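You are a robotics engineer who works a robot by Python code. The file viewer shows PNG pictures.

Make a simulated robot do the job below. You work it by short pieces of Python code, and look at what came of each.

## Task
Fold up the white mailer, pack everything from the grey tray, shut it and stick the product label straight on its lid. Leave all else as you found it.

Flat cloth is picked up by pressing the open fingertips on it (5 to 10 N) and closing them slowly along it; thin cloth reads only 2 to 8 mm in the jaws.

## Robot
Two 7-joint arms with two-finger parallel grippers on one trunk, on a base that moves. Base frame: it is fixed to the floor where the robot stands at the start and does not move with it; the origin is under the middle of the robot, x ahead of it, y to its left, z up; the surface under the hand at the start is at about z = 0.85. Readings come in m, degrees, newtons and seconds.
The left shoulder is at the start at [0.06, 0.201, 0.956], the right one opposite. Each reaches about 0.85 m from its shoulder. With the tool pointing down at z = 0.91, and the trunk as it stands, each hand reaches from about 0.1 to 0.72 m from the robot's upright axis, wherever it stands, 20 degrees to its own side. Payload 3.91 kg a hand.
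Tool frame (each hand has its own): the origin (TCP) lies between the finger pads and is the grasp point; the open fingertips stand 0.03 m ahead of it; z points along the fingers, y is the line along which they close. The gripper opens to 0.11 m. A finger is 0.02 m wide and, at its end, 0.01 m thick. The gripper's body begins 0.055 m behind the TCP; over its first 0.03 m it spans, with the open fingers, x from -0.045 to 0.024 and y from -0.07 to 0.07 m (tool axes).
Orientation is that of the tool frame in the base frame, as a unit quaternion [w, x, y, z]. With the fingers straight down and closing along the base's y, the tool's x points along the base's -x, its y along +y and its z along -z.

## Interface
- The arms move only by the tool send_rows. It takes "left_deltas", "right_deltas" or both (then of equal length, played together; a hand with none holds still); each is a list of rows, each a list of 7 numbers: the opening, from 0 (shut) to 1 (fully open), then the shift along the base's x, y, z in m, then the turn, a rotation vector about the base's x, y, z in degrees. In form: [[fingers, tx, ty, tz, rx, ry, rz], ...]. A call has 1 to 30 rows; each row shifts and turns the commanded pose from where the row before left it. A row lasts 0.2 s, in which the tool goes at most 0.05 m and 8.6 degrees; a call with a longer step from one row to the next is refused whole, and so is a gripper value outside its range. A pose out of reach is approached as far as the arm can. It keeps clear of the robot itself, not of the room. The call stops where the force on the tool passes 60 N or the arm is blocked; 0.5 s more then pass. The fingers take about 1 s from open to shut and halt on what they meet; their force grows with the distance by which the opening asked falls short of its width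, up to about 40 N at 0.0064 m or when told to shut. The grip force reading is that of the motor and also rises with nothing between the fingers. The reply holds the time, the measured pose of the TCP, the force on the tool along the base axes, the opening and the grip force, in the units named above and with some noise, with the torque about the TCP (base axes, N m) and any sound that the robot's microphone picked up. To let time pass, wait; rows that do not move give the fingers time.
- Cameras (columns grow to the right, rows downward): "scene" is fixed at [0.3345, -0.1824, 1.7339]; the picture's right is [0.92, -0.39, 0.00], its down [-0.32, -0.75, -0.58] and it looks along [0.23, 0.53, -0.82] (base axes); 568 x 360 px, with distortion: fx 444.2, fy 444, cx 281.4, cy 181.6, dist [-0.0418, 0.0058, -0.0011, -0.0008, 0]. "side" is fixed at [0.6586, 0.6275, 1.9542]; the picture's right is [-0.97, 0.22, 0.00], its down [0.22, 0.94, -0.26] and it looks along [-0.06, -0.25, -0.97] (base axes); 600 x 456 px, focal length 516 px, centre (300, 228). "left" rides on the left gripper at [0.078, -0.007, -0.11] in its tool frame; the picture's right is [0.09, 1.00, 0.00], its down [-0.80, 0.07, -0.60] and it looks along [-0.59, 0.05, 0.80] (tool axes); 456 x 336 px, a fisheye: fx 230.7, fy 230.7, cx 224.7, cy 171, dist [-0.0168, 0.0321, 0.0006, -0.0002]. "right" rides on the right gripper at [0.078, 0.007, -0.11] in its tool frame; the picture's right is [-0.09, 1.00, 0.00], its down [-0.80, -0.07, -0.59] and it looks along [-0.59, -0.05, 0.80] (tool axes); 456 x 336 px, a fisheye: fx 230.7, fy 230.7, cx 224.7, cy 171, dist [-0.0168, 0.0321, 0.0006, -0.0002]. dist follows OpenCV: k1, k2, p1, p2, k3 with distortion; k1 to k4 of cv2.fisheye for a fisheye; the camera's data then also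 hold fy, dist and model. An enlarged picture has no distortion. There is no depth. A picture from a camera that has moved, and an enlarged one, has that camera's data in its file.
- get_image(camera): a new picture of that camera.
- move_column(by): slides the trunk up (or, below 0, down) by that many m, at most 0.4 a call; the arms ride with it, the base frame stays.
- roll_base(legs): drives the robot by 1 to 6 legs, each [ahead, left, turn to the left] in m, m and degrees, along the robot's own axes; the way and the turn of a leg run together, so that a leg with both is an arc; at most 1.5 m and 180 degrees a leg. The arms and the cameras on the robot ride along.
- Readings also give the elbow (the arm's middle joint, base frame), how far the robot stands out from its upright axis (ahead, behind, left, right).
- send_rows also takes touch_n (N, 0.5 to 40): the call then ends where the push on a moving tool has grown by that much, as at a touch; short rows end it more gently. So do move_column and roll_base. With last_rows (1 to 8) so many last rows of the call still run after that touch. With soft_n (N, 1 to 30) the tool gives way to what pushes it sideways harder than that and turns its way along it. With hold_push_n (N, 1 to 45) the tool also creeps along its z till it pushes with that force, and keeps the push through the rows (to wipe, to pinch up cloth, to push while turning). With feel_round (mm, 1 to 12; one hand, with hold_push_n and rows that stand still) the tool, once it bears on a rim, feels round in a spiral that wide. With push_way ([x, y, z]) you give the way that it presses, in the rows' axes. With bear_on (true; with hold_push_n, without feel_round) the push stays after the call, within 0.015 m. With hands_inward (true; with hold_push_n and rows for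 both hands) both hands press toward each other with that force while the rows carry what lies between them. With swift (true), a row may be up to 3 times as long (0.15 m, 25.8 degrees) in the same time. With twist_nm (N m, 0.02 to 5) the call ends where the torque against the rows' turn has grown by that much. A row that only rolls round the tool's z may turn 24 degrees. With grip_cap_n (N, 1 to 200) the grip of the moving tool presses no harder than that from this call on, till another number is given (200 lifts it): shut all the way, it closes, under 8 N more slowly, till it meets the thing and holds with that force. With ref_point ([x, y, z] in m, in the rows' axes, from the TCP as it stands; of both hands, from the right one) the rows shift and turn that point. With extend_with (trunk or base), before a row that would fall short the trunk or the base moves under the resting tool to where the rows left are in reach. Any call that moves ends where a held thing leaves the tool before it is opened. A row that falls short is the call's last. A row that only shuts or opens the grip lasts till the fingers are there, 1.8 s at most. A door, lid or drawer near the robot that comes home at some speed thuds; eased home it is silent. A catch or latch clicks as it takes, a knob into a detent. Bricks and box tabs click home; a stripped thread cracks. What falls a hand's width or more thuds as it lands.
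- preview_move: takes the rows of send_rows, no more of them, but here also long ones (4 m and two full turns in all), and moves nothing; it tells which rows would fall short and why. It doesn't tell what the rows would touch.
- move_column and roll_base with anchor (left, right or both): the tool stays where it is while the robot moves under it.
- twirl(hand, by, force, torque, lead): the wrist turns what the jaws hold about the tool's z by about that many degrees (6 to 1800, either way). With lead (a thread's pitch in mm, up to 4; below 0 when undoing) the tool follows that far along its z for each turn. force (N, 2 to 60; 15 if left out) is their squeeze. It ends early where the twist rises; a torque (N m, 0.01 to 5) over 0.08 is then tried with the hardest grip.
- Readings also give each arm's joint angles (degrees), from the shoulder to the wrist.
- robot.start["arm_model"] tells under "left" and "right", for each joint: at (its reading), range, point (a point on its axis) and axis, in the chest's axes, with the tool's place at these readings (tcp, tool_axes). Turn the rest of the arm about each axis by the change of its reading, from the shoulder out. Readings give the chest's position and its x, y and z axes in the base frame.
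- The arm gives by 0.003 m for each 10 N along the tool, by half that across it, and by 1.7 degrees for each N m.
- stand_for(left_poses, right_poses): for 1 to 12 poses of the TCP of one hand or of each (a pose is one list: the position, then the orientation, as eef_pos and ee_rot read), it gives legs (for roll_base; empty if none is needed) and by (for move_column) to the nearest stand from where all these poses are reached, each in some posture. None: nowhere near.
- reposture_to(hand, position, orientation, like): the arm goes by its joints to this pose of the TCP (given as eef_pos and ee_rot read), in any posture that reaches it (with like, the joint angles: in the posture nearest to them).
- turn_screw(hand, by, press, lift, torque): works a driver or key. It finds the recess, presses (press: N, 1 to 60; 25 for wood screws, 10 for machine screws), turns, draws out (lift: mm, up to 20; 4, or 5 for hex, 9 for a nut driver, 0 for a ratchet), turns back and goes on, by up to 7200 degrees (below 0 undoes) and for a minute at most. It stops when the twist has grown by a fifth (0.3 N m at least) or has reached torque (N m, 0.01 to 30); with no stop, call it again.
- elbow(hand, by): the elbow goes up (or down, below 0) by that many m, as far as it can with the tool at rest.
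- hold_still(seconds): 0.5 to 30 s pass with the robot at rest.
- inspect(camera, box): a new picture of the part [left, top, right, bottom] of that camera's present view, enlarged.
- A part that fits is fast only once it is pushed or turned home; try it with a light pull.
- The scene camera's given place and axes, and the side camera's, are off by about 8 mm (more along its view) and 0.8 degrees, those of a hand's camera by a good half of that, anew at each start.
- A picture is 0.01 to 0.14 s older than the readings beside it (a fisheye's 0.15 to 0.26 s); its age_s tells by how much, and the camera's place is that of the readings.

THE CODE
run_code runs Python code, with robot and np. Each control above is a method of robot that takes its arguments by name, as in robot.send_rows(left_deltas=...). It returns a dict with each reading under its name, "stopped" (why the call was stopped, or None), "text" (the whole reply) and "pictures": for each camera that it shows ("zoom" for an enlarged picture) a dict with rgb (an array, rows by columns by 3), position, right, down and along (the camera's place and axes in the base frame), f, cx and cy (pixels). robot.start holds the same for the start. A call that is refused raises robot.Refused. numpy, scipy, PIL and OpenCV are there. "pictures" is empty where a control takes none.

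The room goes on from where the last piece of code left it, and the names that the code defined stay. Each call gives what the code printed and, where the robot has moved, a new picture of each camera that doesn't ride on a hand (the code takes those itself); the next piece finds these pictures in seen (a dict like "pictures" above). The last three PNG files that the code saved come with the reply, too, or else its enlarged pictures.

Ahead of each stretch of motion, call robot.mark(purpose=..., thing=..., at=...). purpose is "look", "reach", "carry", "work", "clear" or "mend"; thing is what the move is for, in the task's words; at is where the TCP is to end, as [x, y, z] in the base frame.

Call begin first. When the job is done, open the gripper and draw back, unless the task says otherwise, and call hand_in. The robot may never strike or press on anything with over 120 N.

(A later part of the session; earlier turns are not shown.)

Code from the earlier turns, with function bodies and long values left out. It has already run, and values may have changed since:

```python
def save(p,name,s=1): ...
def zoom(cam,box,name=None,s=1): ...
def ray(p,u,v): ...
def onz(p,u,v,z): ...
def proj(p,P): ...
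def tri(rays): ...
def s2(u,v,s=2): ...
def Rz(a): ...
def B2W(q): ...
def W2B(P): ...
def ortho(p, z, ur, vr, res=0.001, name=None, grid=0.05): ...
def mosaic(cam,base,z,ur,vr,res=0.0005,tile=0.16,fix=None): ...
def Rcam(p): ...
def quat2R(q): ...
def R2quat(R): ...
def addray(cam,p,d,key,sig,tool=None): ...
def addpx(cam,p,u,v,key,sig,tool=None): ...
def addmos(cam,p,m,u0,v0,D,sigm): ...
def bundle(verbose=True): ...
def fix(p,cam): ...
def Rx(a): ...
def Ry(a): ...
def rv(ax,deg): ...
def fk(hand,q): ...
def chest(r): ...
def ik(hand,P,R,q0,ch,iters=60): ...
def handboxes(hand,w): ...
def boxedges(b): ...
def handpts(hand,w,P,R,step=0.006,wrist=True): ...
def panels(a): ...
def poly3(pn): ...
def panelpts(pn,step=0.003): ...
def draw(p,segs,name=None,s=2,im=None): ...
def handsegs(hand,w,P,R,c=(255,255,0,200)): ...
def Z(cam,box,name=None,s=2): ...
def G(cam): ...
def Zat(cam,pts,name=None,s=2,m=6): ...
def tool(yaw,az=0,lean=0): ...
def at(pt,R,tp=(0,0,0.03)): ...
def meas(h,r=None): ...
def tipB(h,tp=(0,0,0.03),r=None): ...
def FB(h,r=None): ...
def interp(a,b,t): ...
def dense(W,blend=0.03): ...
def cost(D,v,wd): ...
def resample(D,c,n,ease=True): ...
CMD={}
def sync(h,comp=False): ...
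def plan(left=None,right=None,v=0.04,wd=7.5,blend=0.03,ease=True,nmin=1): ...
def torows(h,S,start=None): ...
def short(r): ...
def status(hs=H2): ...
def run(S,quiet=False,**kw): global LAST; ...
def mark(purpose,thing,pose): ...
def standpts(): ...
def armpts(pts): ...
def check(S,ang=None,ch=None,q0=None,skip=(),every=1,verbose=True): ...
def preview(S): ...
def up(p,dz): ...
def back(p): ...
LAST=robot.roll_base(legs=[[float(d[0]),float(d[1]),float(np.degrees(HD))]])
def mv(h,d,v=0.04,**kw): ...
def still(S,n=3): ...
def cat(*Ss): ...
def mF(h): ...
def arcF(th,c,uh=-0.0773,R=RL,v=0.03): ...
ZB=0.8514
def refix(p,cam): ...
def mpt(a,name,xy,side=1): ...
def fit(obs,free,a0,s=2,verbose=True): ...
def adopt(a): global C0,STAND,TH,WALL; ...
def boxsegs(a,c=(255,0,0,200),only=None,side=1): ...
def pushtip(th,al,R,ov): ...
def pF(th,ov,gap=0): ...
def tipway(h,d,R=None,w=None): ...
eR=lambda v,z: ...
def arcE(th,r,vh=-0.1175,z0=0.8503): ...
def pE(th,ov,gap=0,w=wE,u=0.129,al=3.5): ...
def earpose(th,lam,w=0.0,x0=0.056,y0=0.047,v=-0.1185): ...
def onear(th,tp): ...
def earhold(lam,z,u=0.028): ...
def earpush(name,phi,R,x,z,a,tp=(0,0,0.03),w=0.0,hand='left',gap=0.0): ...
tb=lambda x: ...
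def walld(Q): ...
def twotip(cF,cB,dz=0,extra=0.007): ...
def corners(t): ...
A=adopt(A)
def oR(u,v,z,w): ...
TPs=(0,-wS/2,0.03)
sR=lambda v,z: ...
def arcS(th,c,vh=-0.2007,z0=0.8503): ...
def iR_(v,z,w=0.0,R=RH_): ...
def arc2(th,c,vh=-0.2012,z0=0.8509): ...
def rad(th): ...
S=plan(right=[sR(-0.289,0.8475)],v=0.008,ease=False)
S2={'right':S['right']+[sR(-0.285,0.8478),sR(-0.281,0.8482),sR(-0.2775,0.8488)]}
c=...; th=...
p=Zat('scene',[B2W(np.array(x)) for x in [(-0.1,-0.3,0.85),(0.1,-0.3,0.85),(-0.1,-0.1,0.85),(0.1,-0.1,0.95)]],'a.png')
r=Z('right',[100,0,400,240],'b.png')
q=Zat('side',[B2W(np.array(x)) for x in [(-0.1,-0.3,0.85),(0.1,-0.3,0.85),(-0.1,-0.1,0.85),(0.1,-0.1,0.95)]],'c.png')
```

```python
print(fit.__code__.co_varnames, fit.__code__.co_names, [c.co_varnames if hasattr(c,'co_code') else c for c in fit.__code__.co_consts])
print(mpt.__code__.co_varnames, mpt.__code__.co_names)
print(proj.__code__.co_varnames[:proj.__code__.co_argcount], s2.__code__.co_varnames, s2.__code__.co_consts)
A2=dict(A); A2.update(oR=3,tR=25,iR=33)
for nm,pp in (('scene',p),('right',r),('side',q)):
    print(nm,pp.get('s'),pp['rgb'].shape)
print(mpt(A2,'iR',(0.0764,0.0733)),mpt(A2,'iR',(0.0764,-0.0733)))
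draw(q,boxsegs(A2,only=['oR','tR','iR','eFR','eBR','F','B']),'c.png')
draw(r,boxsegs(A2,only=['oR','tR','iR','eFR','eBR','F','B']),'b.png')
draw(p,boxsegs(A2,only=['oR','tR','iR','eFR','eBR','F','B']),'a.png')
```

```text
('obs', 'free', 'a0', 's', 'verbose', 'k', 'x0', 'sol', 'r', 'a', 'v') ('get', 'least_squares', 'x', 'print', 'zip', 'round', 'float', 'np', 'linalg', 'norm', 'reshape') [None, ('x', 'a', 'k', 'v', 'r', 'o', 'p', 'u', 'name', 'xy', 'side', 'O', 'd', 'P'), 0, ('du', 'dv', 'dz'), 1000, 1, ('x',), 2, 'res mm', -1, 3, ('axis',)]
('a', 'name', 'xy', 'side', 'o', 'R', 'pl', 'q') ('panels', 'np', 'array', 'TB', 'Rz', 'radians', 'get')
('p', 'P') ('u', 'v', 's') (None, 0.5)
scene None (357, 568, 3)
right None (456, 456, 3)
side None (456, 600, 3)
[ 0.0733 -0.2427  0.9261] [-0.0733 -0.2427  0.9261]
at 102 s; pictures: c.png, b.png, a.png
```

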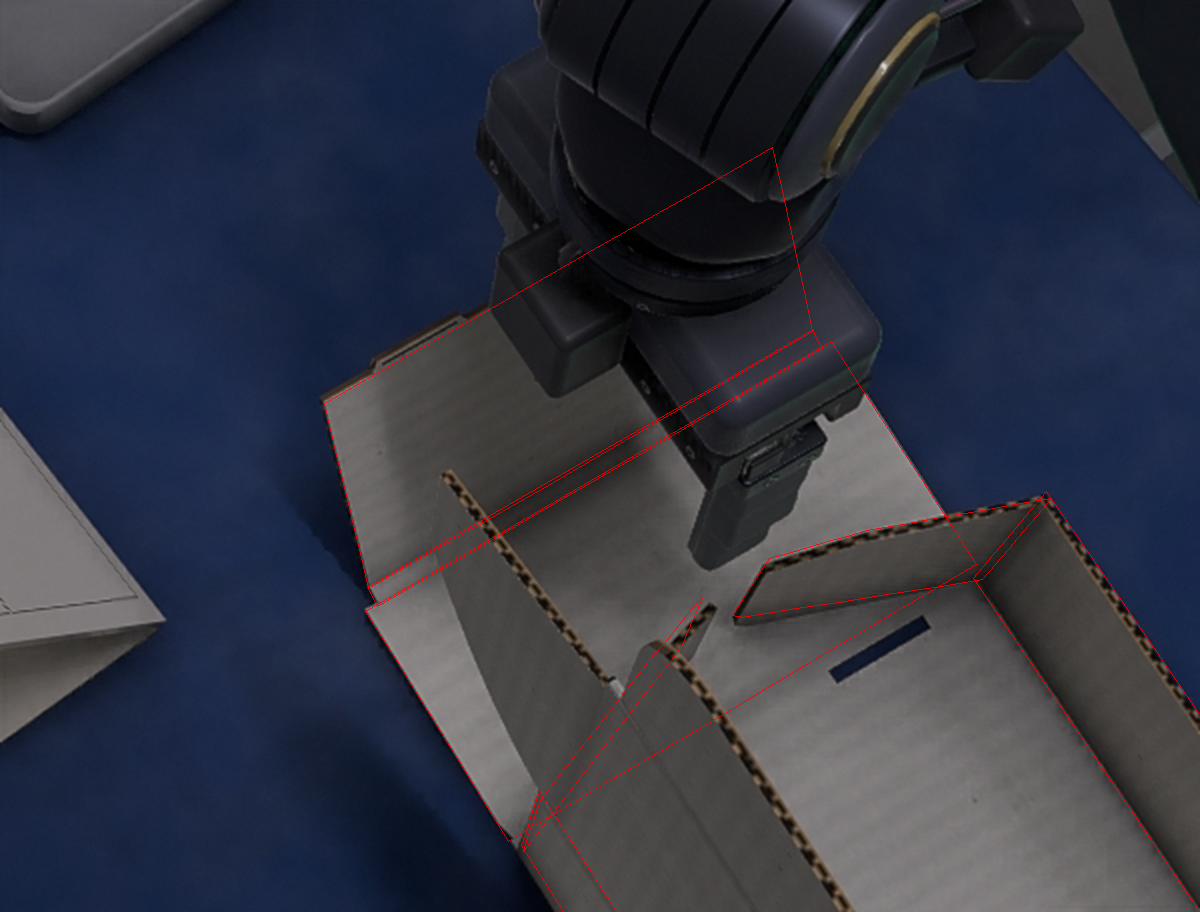

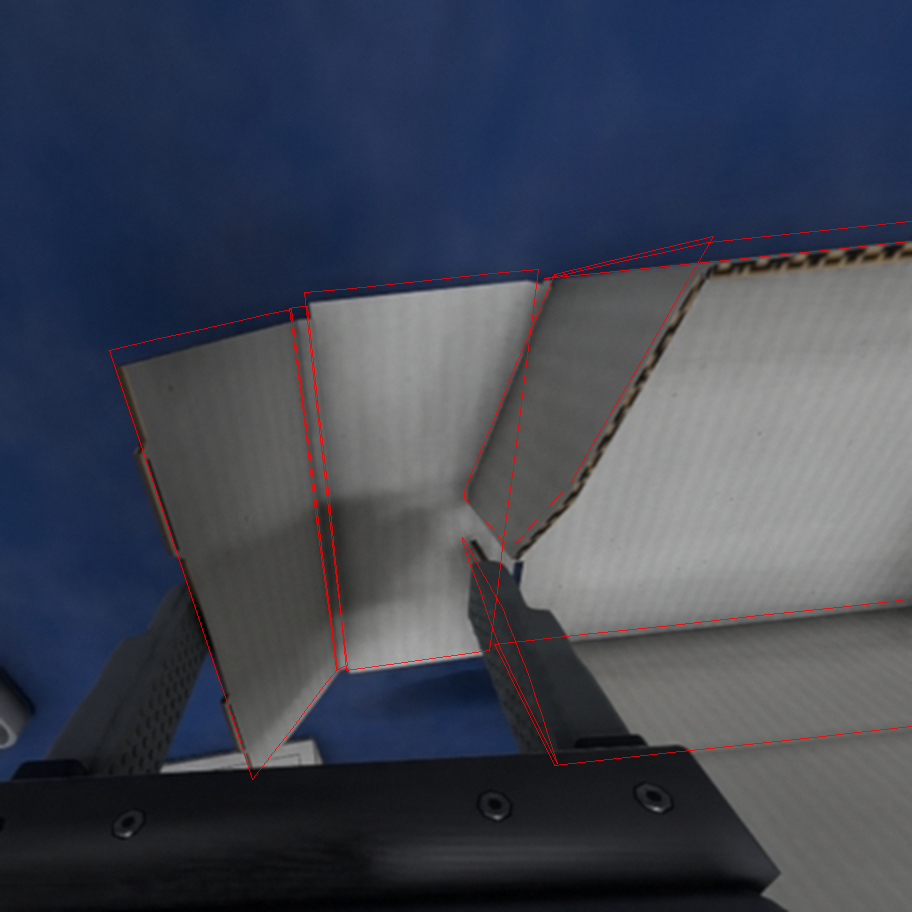

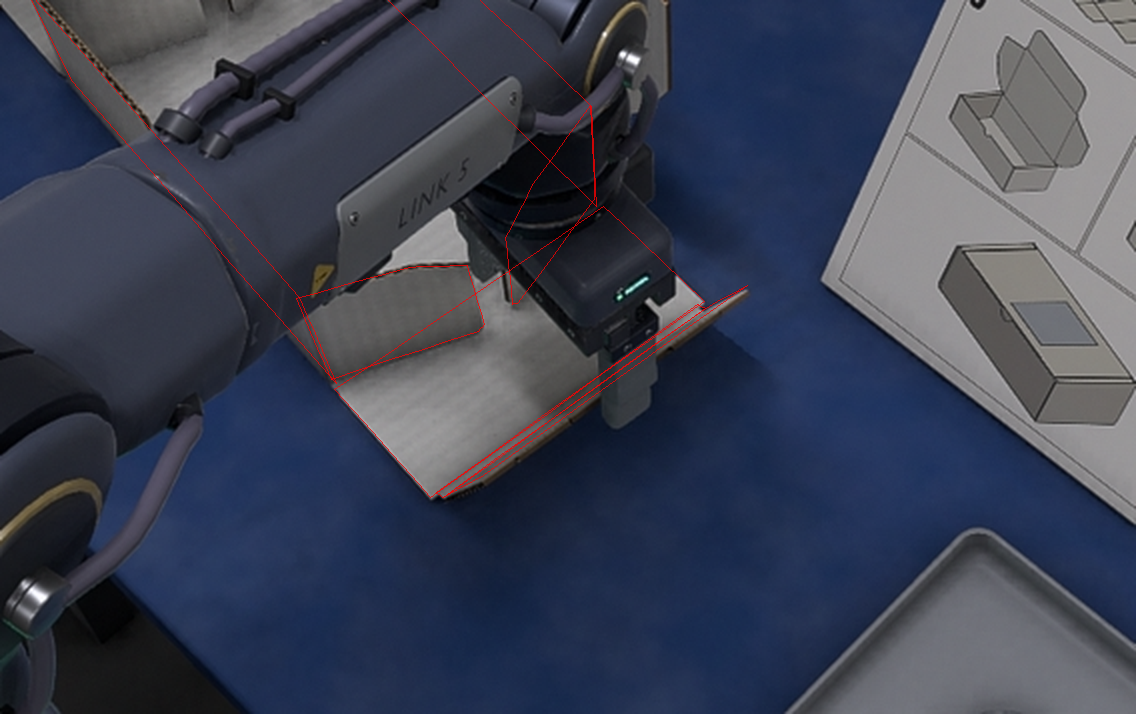

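```python
A.update(oR=3,tR=25,iR=33)
P,R,w=CMD['left']
rows=[(P+np.array([0,0,0.0074*np.sin((i+1)/6*np.pi/2)]),R,0.049+0.029*(i+1)/6) for i in range(6)]
rows+= [rows[-1]]*2
mark('work','front and back walls of the mailer',(meas('left')[0]+np.array([0,0,0.0074]),R))
run({'left':rows},hold_push_n=32,bear_on=True,push_way=[0,0,-1])
status()
box=[B2W(np.array(x)) for x in [(-0.12,-0.28,0.85),(0.12,-0.28,0.85),(-0.12,0.16,0.85),(0.12,0.16,0.98)]]
p=Zat('scene',box,'a.png'); q=Zat('side',box,'c.png'); r=Z('right',[100,0,400,240],'b.png')
A2=dict(A); A2.update(F=76,B=76,oR=10,tR=23,iR=28)
ON=['oR','tR','iR','eFR','eBR','F','B','eFL','eBL','lid']
draw(q,boxsegs(A2,only=ON),'c.png'); draw(p,boxsegs(A2,only=ON),'a.png')
```

```text
t 104.2 stopped: None | left joints allow a turn about the tool's z of: [110.0, -310.0]
left tipB [0.0029 0.104  0.9304] F [ 3.  -4.5 32.5] T [0.   0.   0.03] w 0.0764 gf 0.0 err mm [ 0.4 -0.6  9.7] 0.0deg elb [-0.278  0.215  1.253] q [ -8  24  11  92 -24  72 -70]
left tipB [0.0029 0.104  0.9304] F [ 3.  -4.5 32.5] T [0.   0.   0.03] w 0.0764 gf 0.0 err mm [ 0.4 -0.6  9.7] 0.0deg elb [-0.278  0.215  1.253] q [ -8  24  11  92 -24  72 -70]
right tipB [ 0.0002 -0.2017  0.913 ] F [-0.  -1.5  1. ] T [-0.07 -0.01  0.  ] w 0.0852 gf 1.0 err mm [-1.  -0.8 -0.5] 0.3deg elb [-0.265 -0.327  1.276] q [-36  19 -27 102  -8  64  21]
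at 104 s; pictures: scene, side, b.png, c.png, a.png
```

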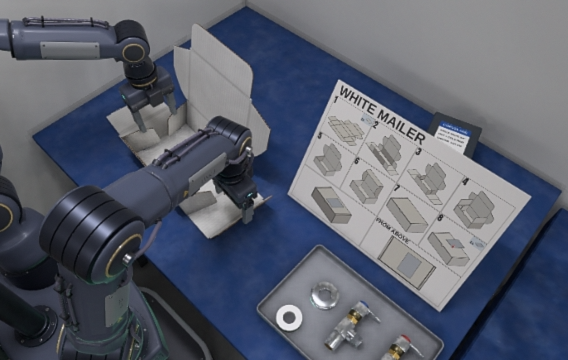

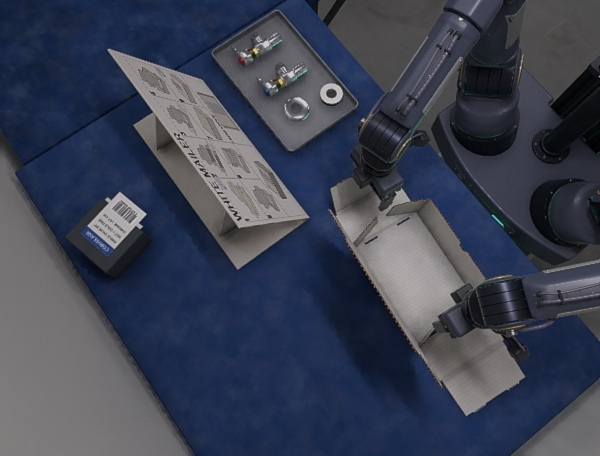

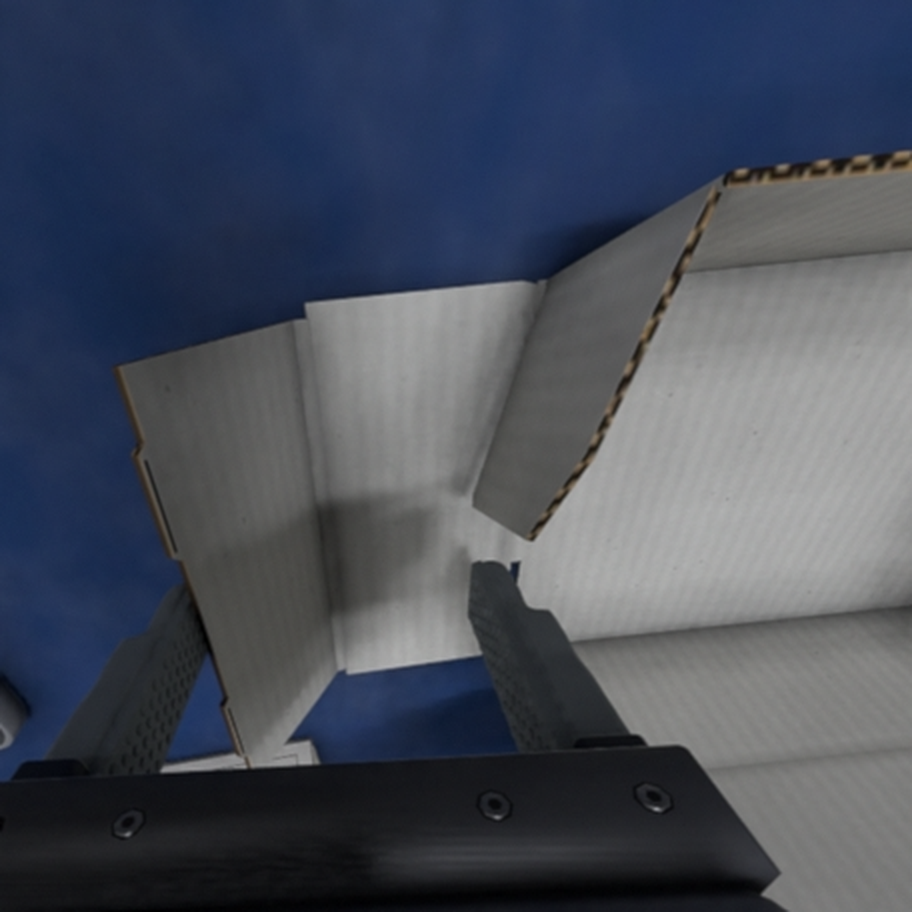

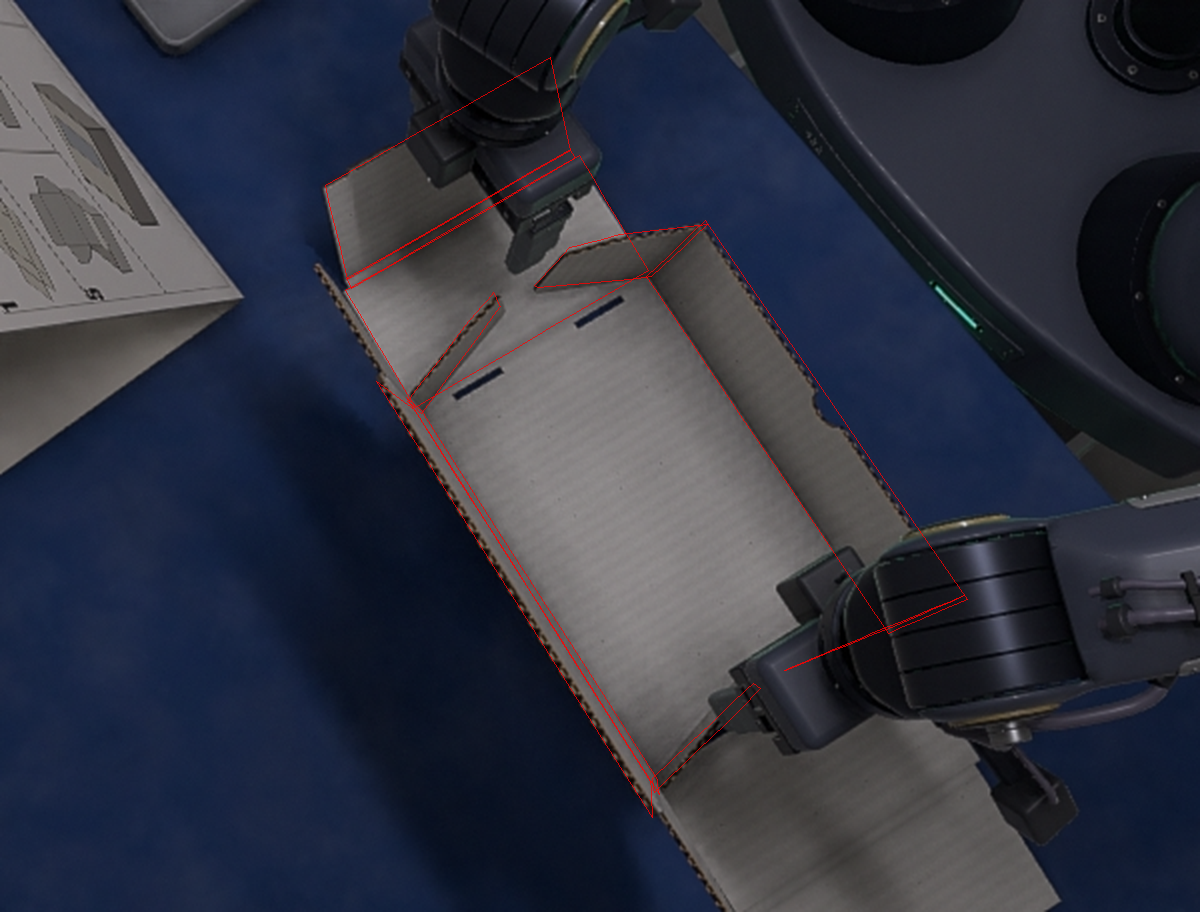

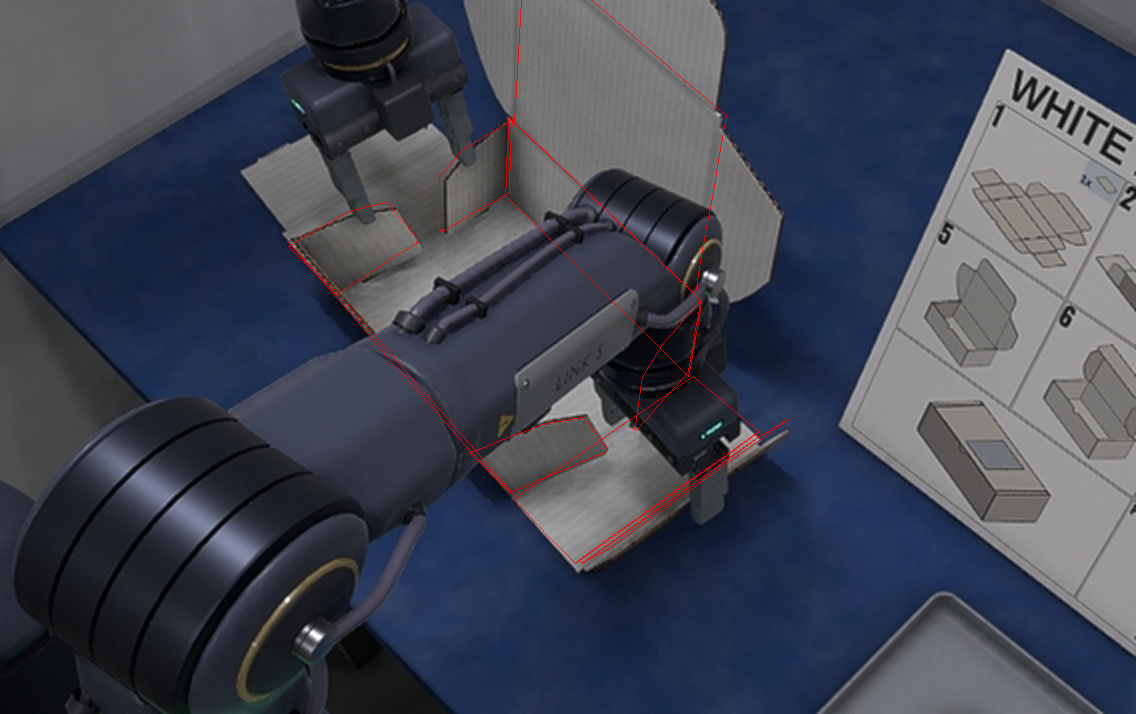

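```python
A.update(F=77,B=76.5,oR=3.5)
def oP(s,h,lean,w,side=-1,u=0.001):
    "pose with the outer finger's pad tip at (s,h) from the side crease; side -1 right, +1 left"
    R=tool(0,90*side,lean)
    return at((u,side*(0.1232+s),ZB+h),R,(0,side*w/2,0.03))+(w,)
def pol(r,a): return r*np.cos(np.radians(a)), r*np.sin(np.radians(a))
print(tb(oP(0.121,0.059,3.8,0.085)), tb(CMD['right']))
W=[oP(0.103,0.052,18,0.062),oP(*pol(0.106,35),24,0.055),oP(*pol(0.106,43),27,0.055)]
S=plan(right=W,v=0.012,wd=4,blend=0.008)
check(S,ang=dict(A),skip=('oR','tR','iR'))
mark('work','right side wall of the mailer',W[-1])
run(S)
boxR=[B2W(np.array(x)) for x in [(-0.1,-0.28,0.85),(0.1,-0.28,0.85),(-0.1,-0.05,0.85),(0.1,-0.05,1.0)]]
p=Zat('scene',boxR,'a.png'); q=Zat('side',boxR,'c.png'); r=Z('right',[100,0,400,240],'b.png')
```

```text
[ 0.001  -0.2018  0.9132] [ 0.001  -0.2009  0.9134]
8 rows {'right -ikerr': (-0.0, 7), 'right jmargin': (48.7772, (4, 4)), 'right wall': (0.5435, 7), 'right stand': (0.1312, 3), 'right table': (0.0516, 3), 'right eBR': (0.0117, 0), 'hand-hand': (0.2126, 0), 'arm-arm': (0.2221, 0)}
{'right': array([-24,  15, -22, 102,  14,  61,   2])}
t 106.5 stopped: None | right joints allow a turn about the tool's z of: [210.0, -180.0]
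right tipB [ 0.0003 -0.1767  0.9347] F [-0.6 -3.3  0.6] T [-0.07  0.04  0.  ] w 0.0554 gf 1.8 err mm [-0.7 -0.5 -1.4] 0.2deg elb [-0.272 -0.358  1.277] q [-24  14 -22 103  14  61   2]
at 107 s; pictures: scene, side, a.png, c.png, b.png
```

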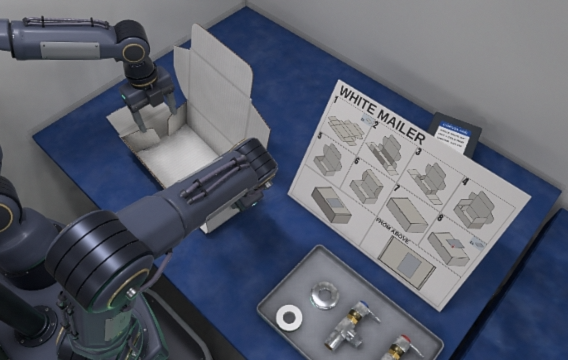

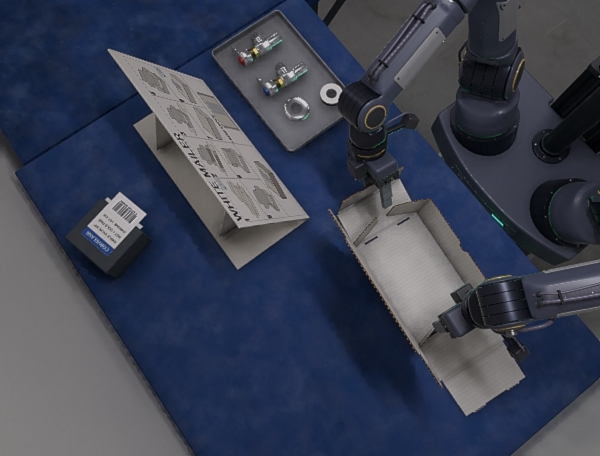

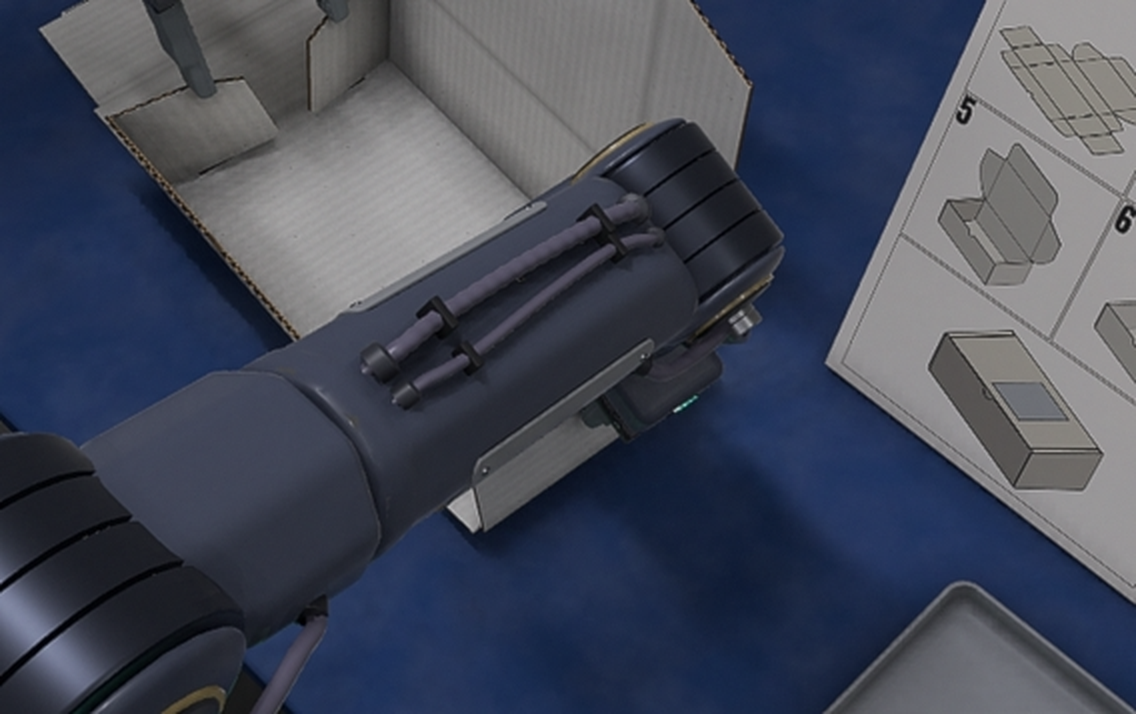

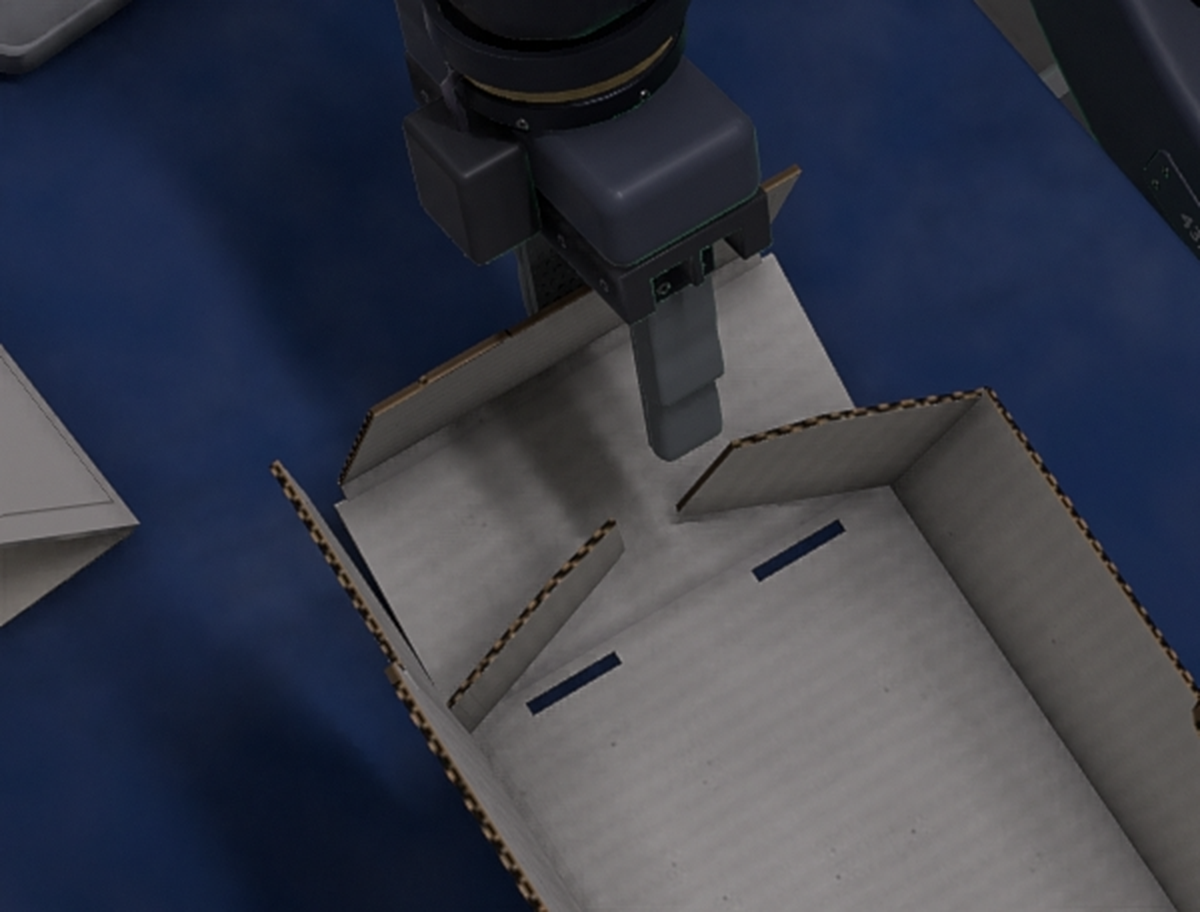

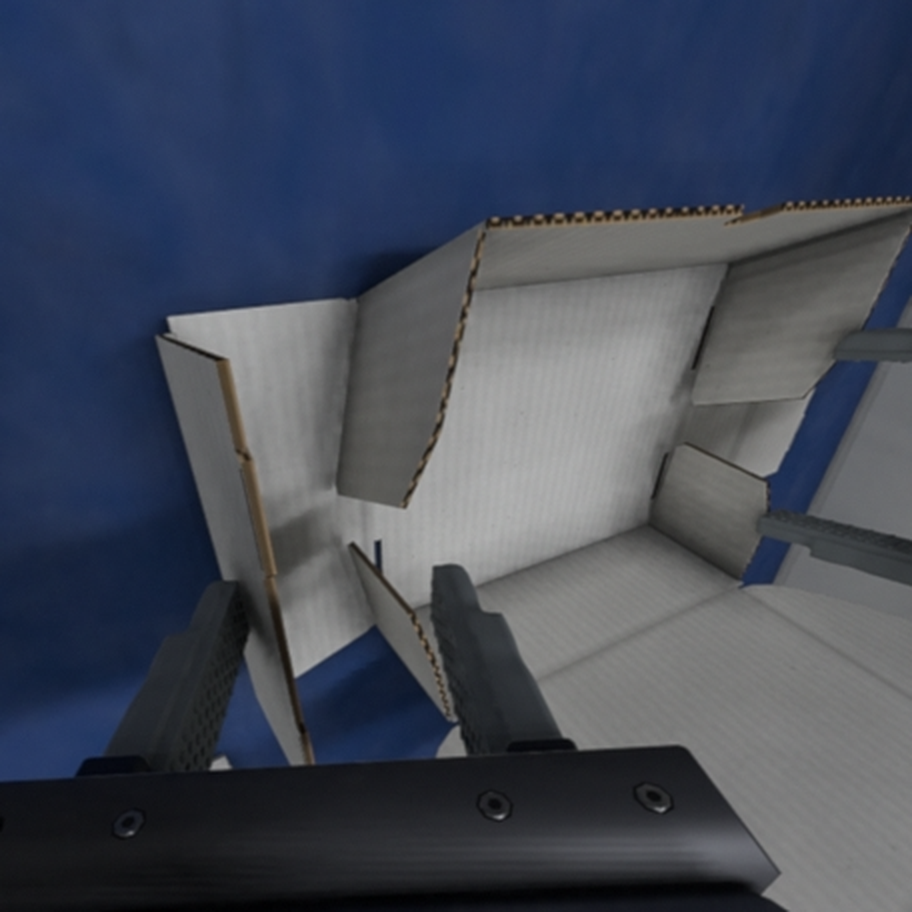

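```python
A2=dict(A); A2.update(oR=12,tR=35,iR=45)
obs=[(q,(798,168),'iR',(0.0764,-0.0733)),(q,(372,413),'iR',(0.0764,0.0733)),(q,(773,257),'oR',(0.078,-0.0803)),(q,(337,504),'oR',(0.078,0.0803)),(p,(474,530),'oR',(0.078,-0.0803))]
A2=fit(obs,['oR','iR'],A2)
print(A2)
draw(q,boxsegs(A2,only=ON),'c.png'); draw(p,boxsegs(A2,only=ON),'a.png'); draw(r,boxsegs(A2,only=ON),'b.png')
```

```text
Traceback (most recent call last):
  File "code68", line 4, in <module>
    A2=fit(obs,['oR','iR'],A2)
ValueError: not enough values to unpack (expected 5, got 4)
at 107 s; pictures: none, as the robot has not moved
```

```python
def FIT(obs,free,a0): return fit([o if len(o)==5 else o+(0,) for o in obs],free,a0)
A2=FIT(obs,['oR','iR'],A2)
print(A2)
draw(q,boxsegs(A2,only=ON),'c.png'); draw(p,boxsegs(A2,only=ON),'a.png'); draw(r,boxsegs(A2,only=ON),'b.png')
```

```text
Traceback (most recent call last):
  File "code69", line 3, in <module>
    A2=FIT(obs,['oR','iR'],A2)
  File "code69", line 2, in FIT
    def FIT(obs,free,a0): return fit([o if len(o)==5 else o+(0,) for o in obs],free,a0)
                                 ~~~^^^^^^^^^^^^^^^^^^^^^^^^^^^^^^^^^^^^^^^^^^^^^^^^^^^
  File "code6", line 47, in s2
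    def s2(u,v,s=2): return ((u+0.5)/s-0.5,(v+0.5)/s-0.5)
                              ~^~~~
TypeError: can only concatenate tuple (not "float") to tuple
at 107 s; pictures: none, as the robot has not moved
```

```python
def FIT(obs,free,a0): return fit([(o[0],o[1][0],o[1][1])+tuple(o[2:]) for o in obs],free,a0)
A2=FIT(obs,['oR','iR'],A2)
print(A2)
draw(q,boxsegs(A2,only=ON),'c.png'); draw(p,boxsegs(A2,only=ON),'a.png'); draw(r,boxsegs(A2,only=ON),'b.png')
```

```text
{'oR': 17.75, 'iR': 37.97} res mm [0.6 0.1 0.6 1.4 0.8]
{'F': 77, 'eBR': 69, 'B': 76.5, 'lid': np.float64(-0.4679940123112938), 'eFL': np.float64(99.53826064651055), 'eBL': np.float64(101.69647743887073), 'eFR': 69, 'oR': np.float64(17.754813674673112), 'tR': 35, 'iR': np.float64(37.96758399744053)}
at 107 s; pictures: c.png, a.png, b.png
```

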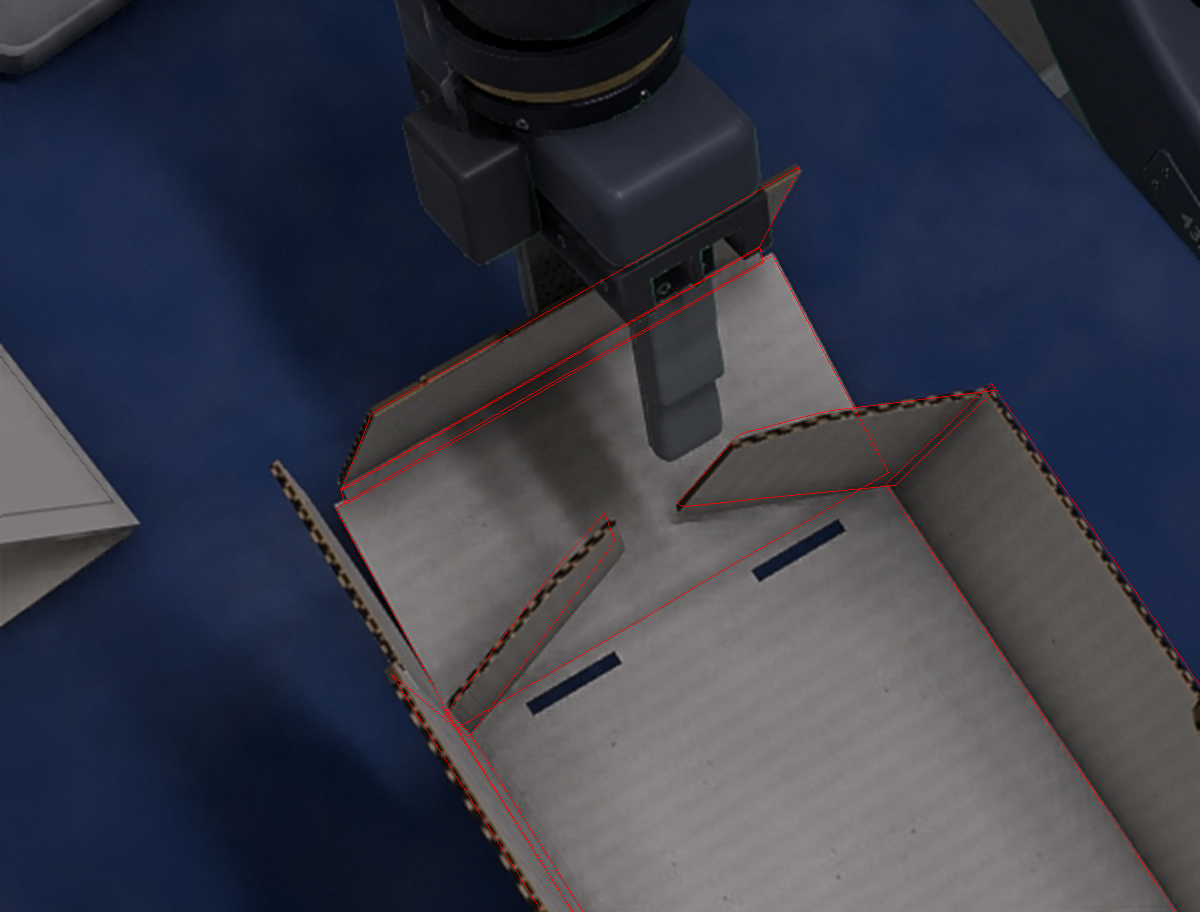

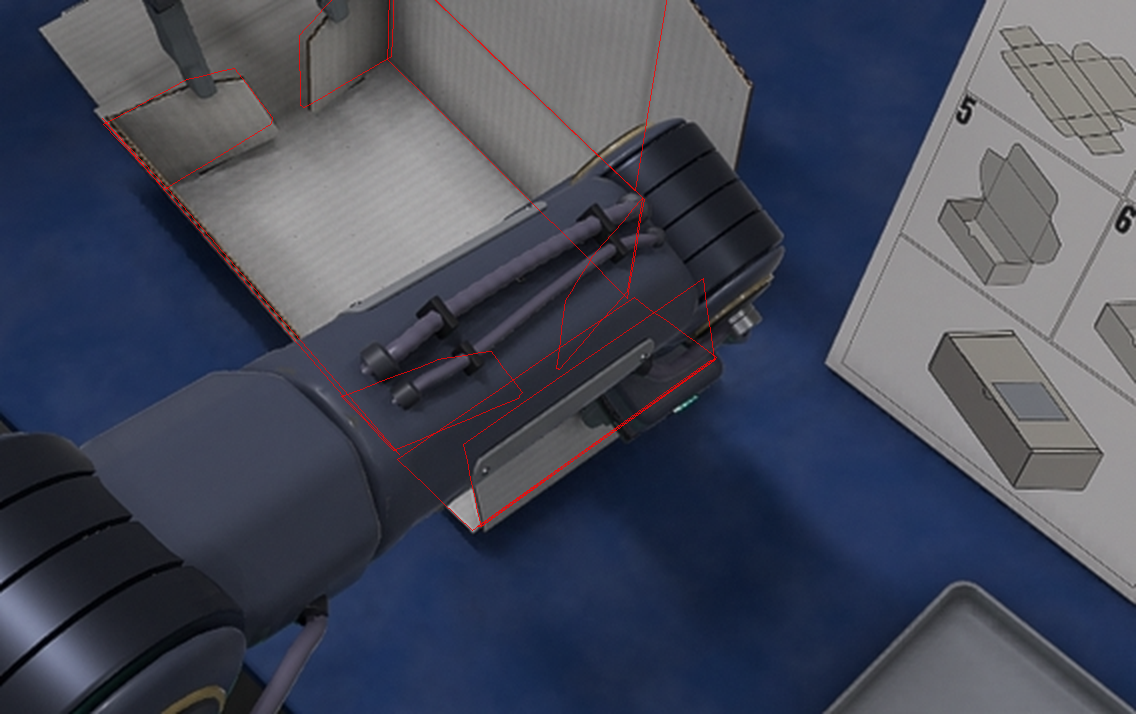

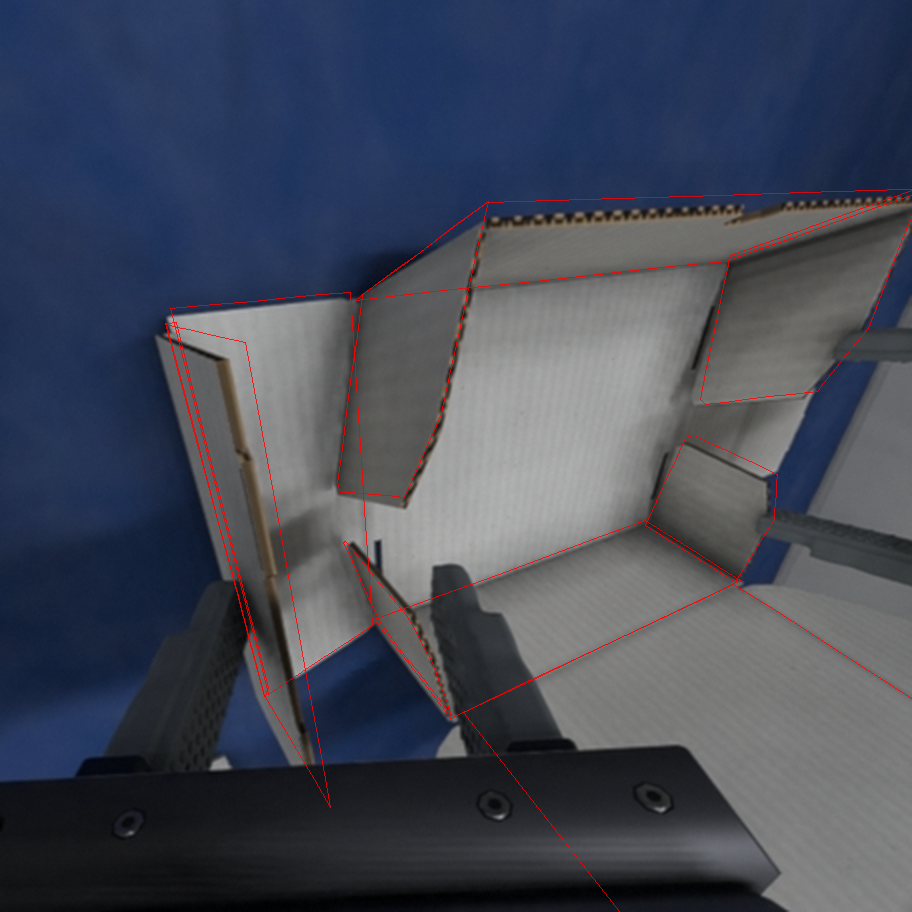

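```python
A=A2
W=[oP(*pol(0.096,46),29,0.066),oP(*pol(0.092,57),31,0.08),oP(*pol(0.091,66),32,0.082),oP(*pol(0.091,75),32,0.082)]
S=plan(right=W,v=0.012,wd=4,blend=0.008)
check(S,ang=dict(A),skip=('oR','tR','iR'))
mark('work','right side wall of the mailer',W[-1])
run(S)
p=Zat('scene',boxR,'a.png'); q=Zat('side',boxR,'c.png'); r=Z('right',[100,0,400,240],'b.png')
```

```text
7 rows {'right -ikerr': (-0.0002, 2), 'right jmargin': (49.4201, (1, 4)), 'right wall': (0.4695, 6), 'right stand': (0.1395, 0), 'right table': (0.067, 1), 'hand-hand': (0.1365, 6), 'arm-arm': (0.2355, 6)}
{'right': array([-28,  17, -19, 100,  19,  60,   7])}
t 108.7 stopped: None | right joints allow a turn about the tool's z of: [200.0, -190.0]
right tipB [-0.001  -0.1117  0.9618] F [-0.  -1.8  0.9] T [-0.09  0.03 -0.03] w 0.0817 gf 0.7 err mm [-2.   0.3  0.8] 0.1deg elb [-0.27  -0.349  1.275] q [-28  16 -18 101  18  60   8]
at 109 s; pictures: scene, side, a.png, c.png, b.png
```

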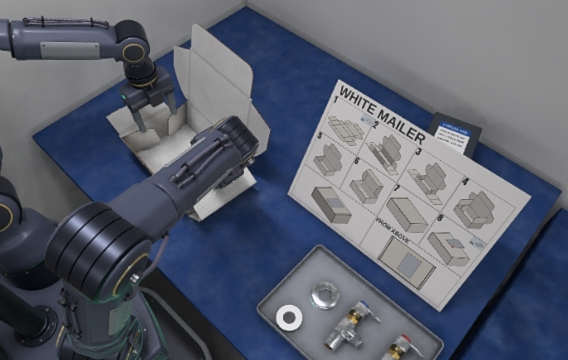

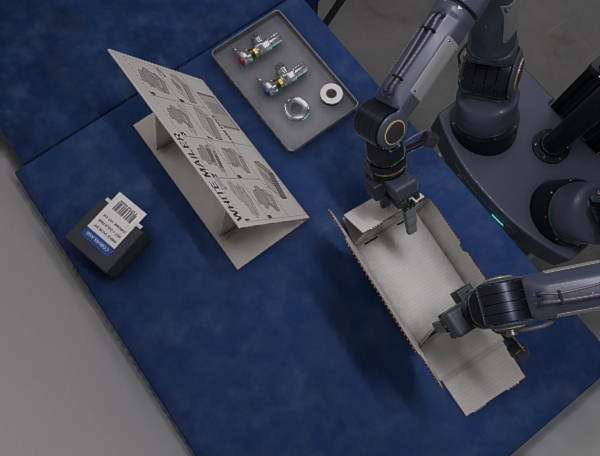

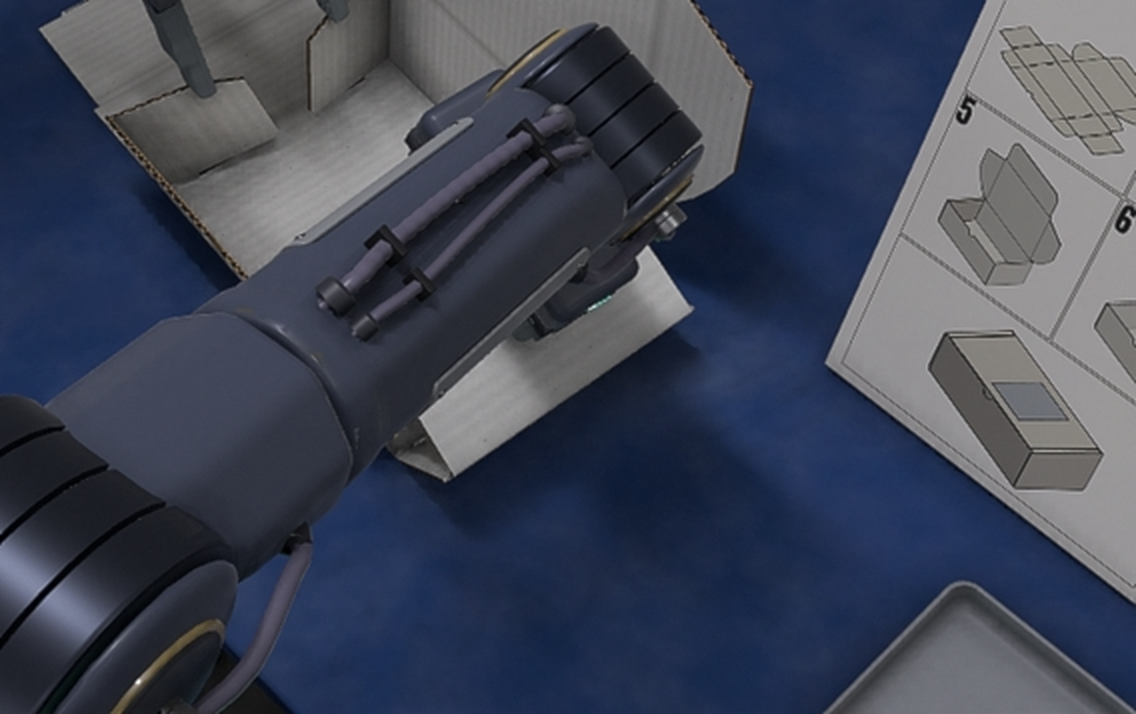

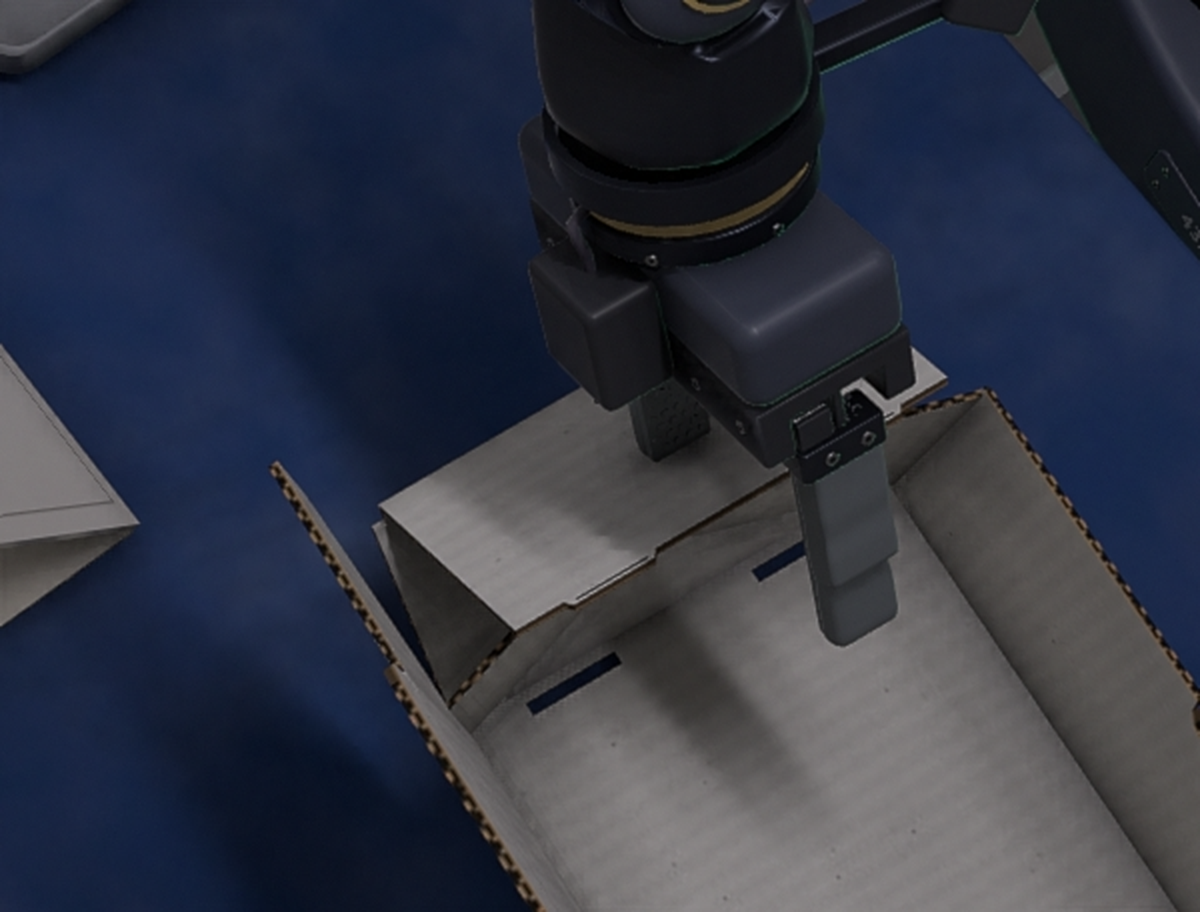

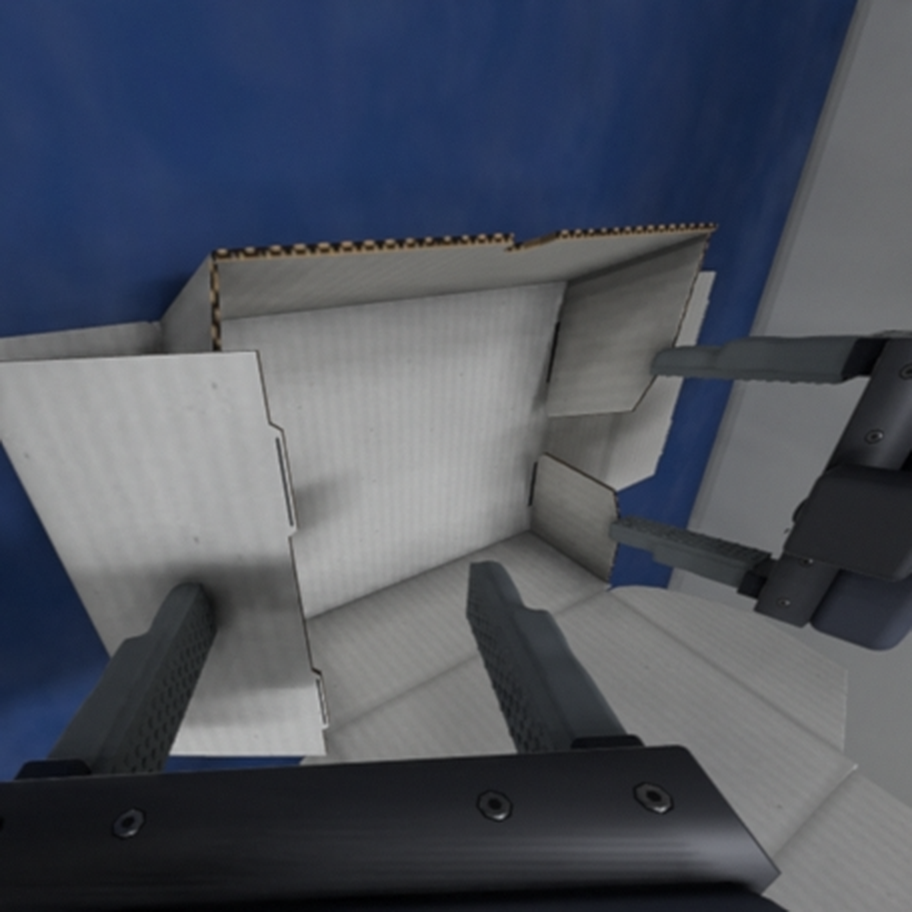

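```python
A2=dict(A); A2.update(oR=40,tR=50,iR=50)
obs=[(q,(946,379),'iR',(0.0764,-0.0733)),(q,(513,630),'iR',(0.0764,0.0733)),(q,(381,506),'iR',(0,0.0765)),(q,(374,528),'oR',(0.078,0.0803)),(p,(446,482),'oR',(0.078,-0.0803)),(p,(693,308),'iR',(0,0.0765))]
A2=FIT(obs,['oR','tR','iR'],A2)
draw(q,boxsegs(A2,only=ON),'c.png'); draw(p,boxsegs(A2,only=ON),'a.png')
print(mpt(A2,'iR',(0.0764,0)),mpt(A2,'iR',(0,0)),mpt(A2,'eFR',(0.051,0.0725)),mpt(A2,'eFR',(0.051,-0.0725)))
import matplotlib; matplotlib.use('Agg'); import matplotlib.pyplot as plt
```

```text
{'oR': 42.1, 'tR': 22.99, 'iR': 75.28} res mm [0.5 0.5 1.8 0.8 0.7 1.4]
[ 0.     -0.1241  0.9573] [ 0.     -0.183   0.9086] [-0.0158 -0.1365  0.7916] [-0.0484 -0.1365  0.9329]
Traceback (most recent call last):
  File "code72", line 7, in <module>
    import matplotlib; matplotlib.use('Agg'); import matplotlib.pyplot as plt
    ^^^^^^^^^^^^^^^^^
ModuleNotFoundError: No module named 'matplotlib'
at 109 s; pictures: c.png, a.png
```

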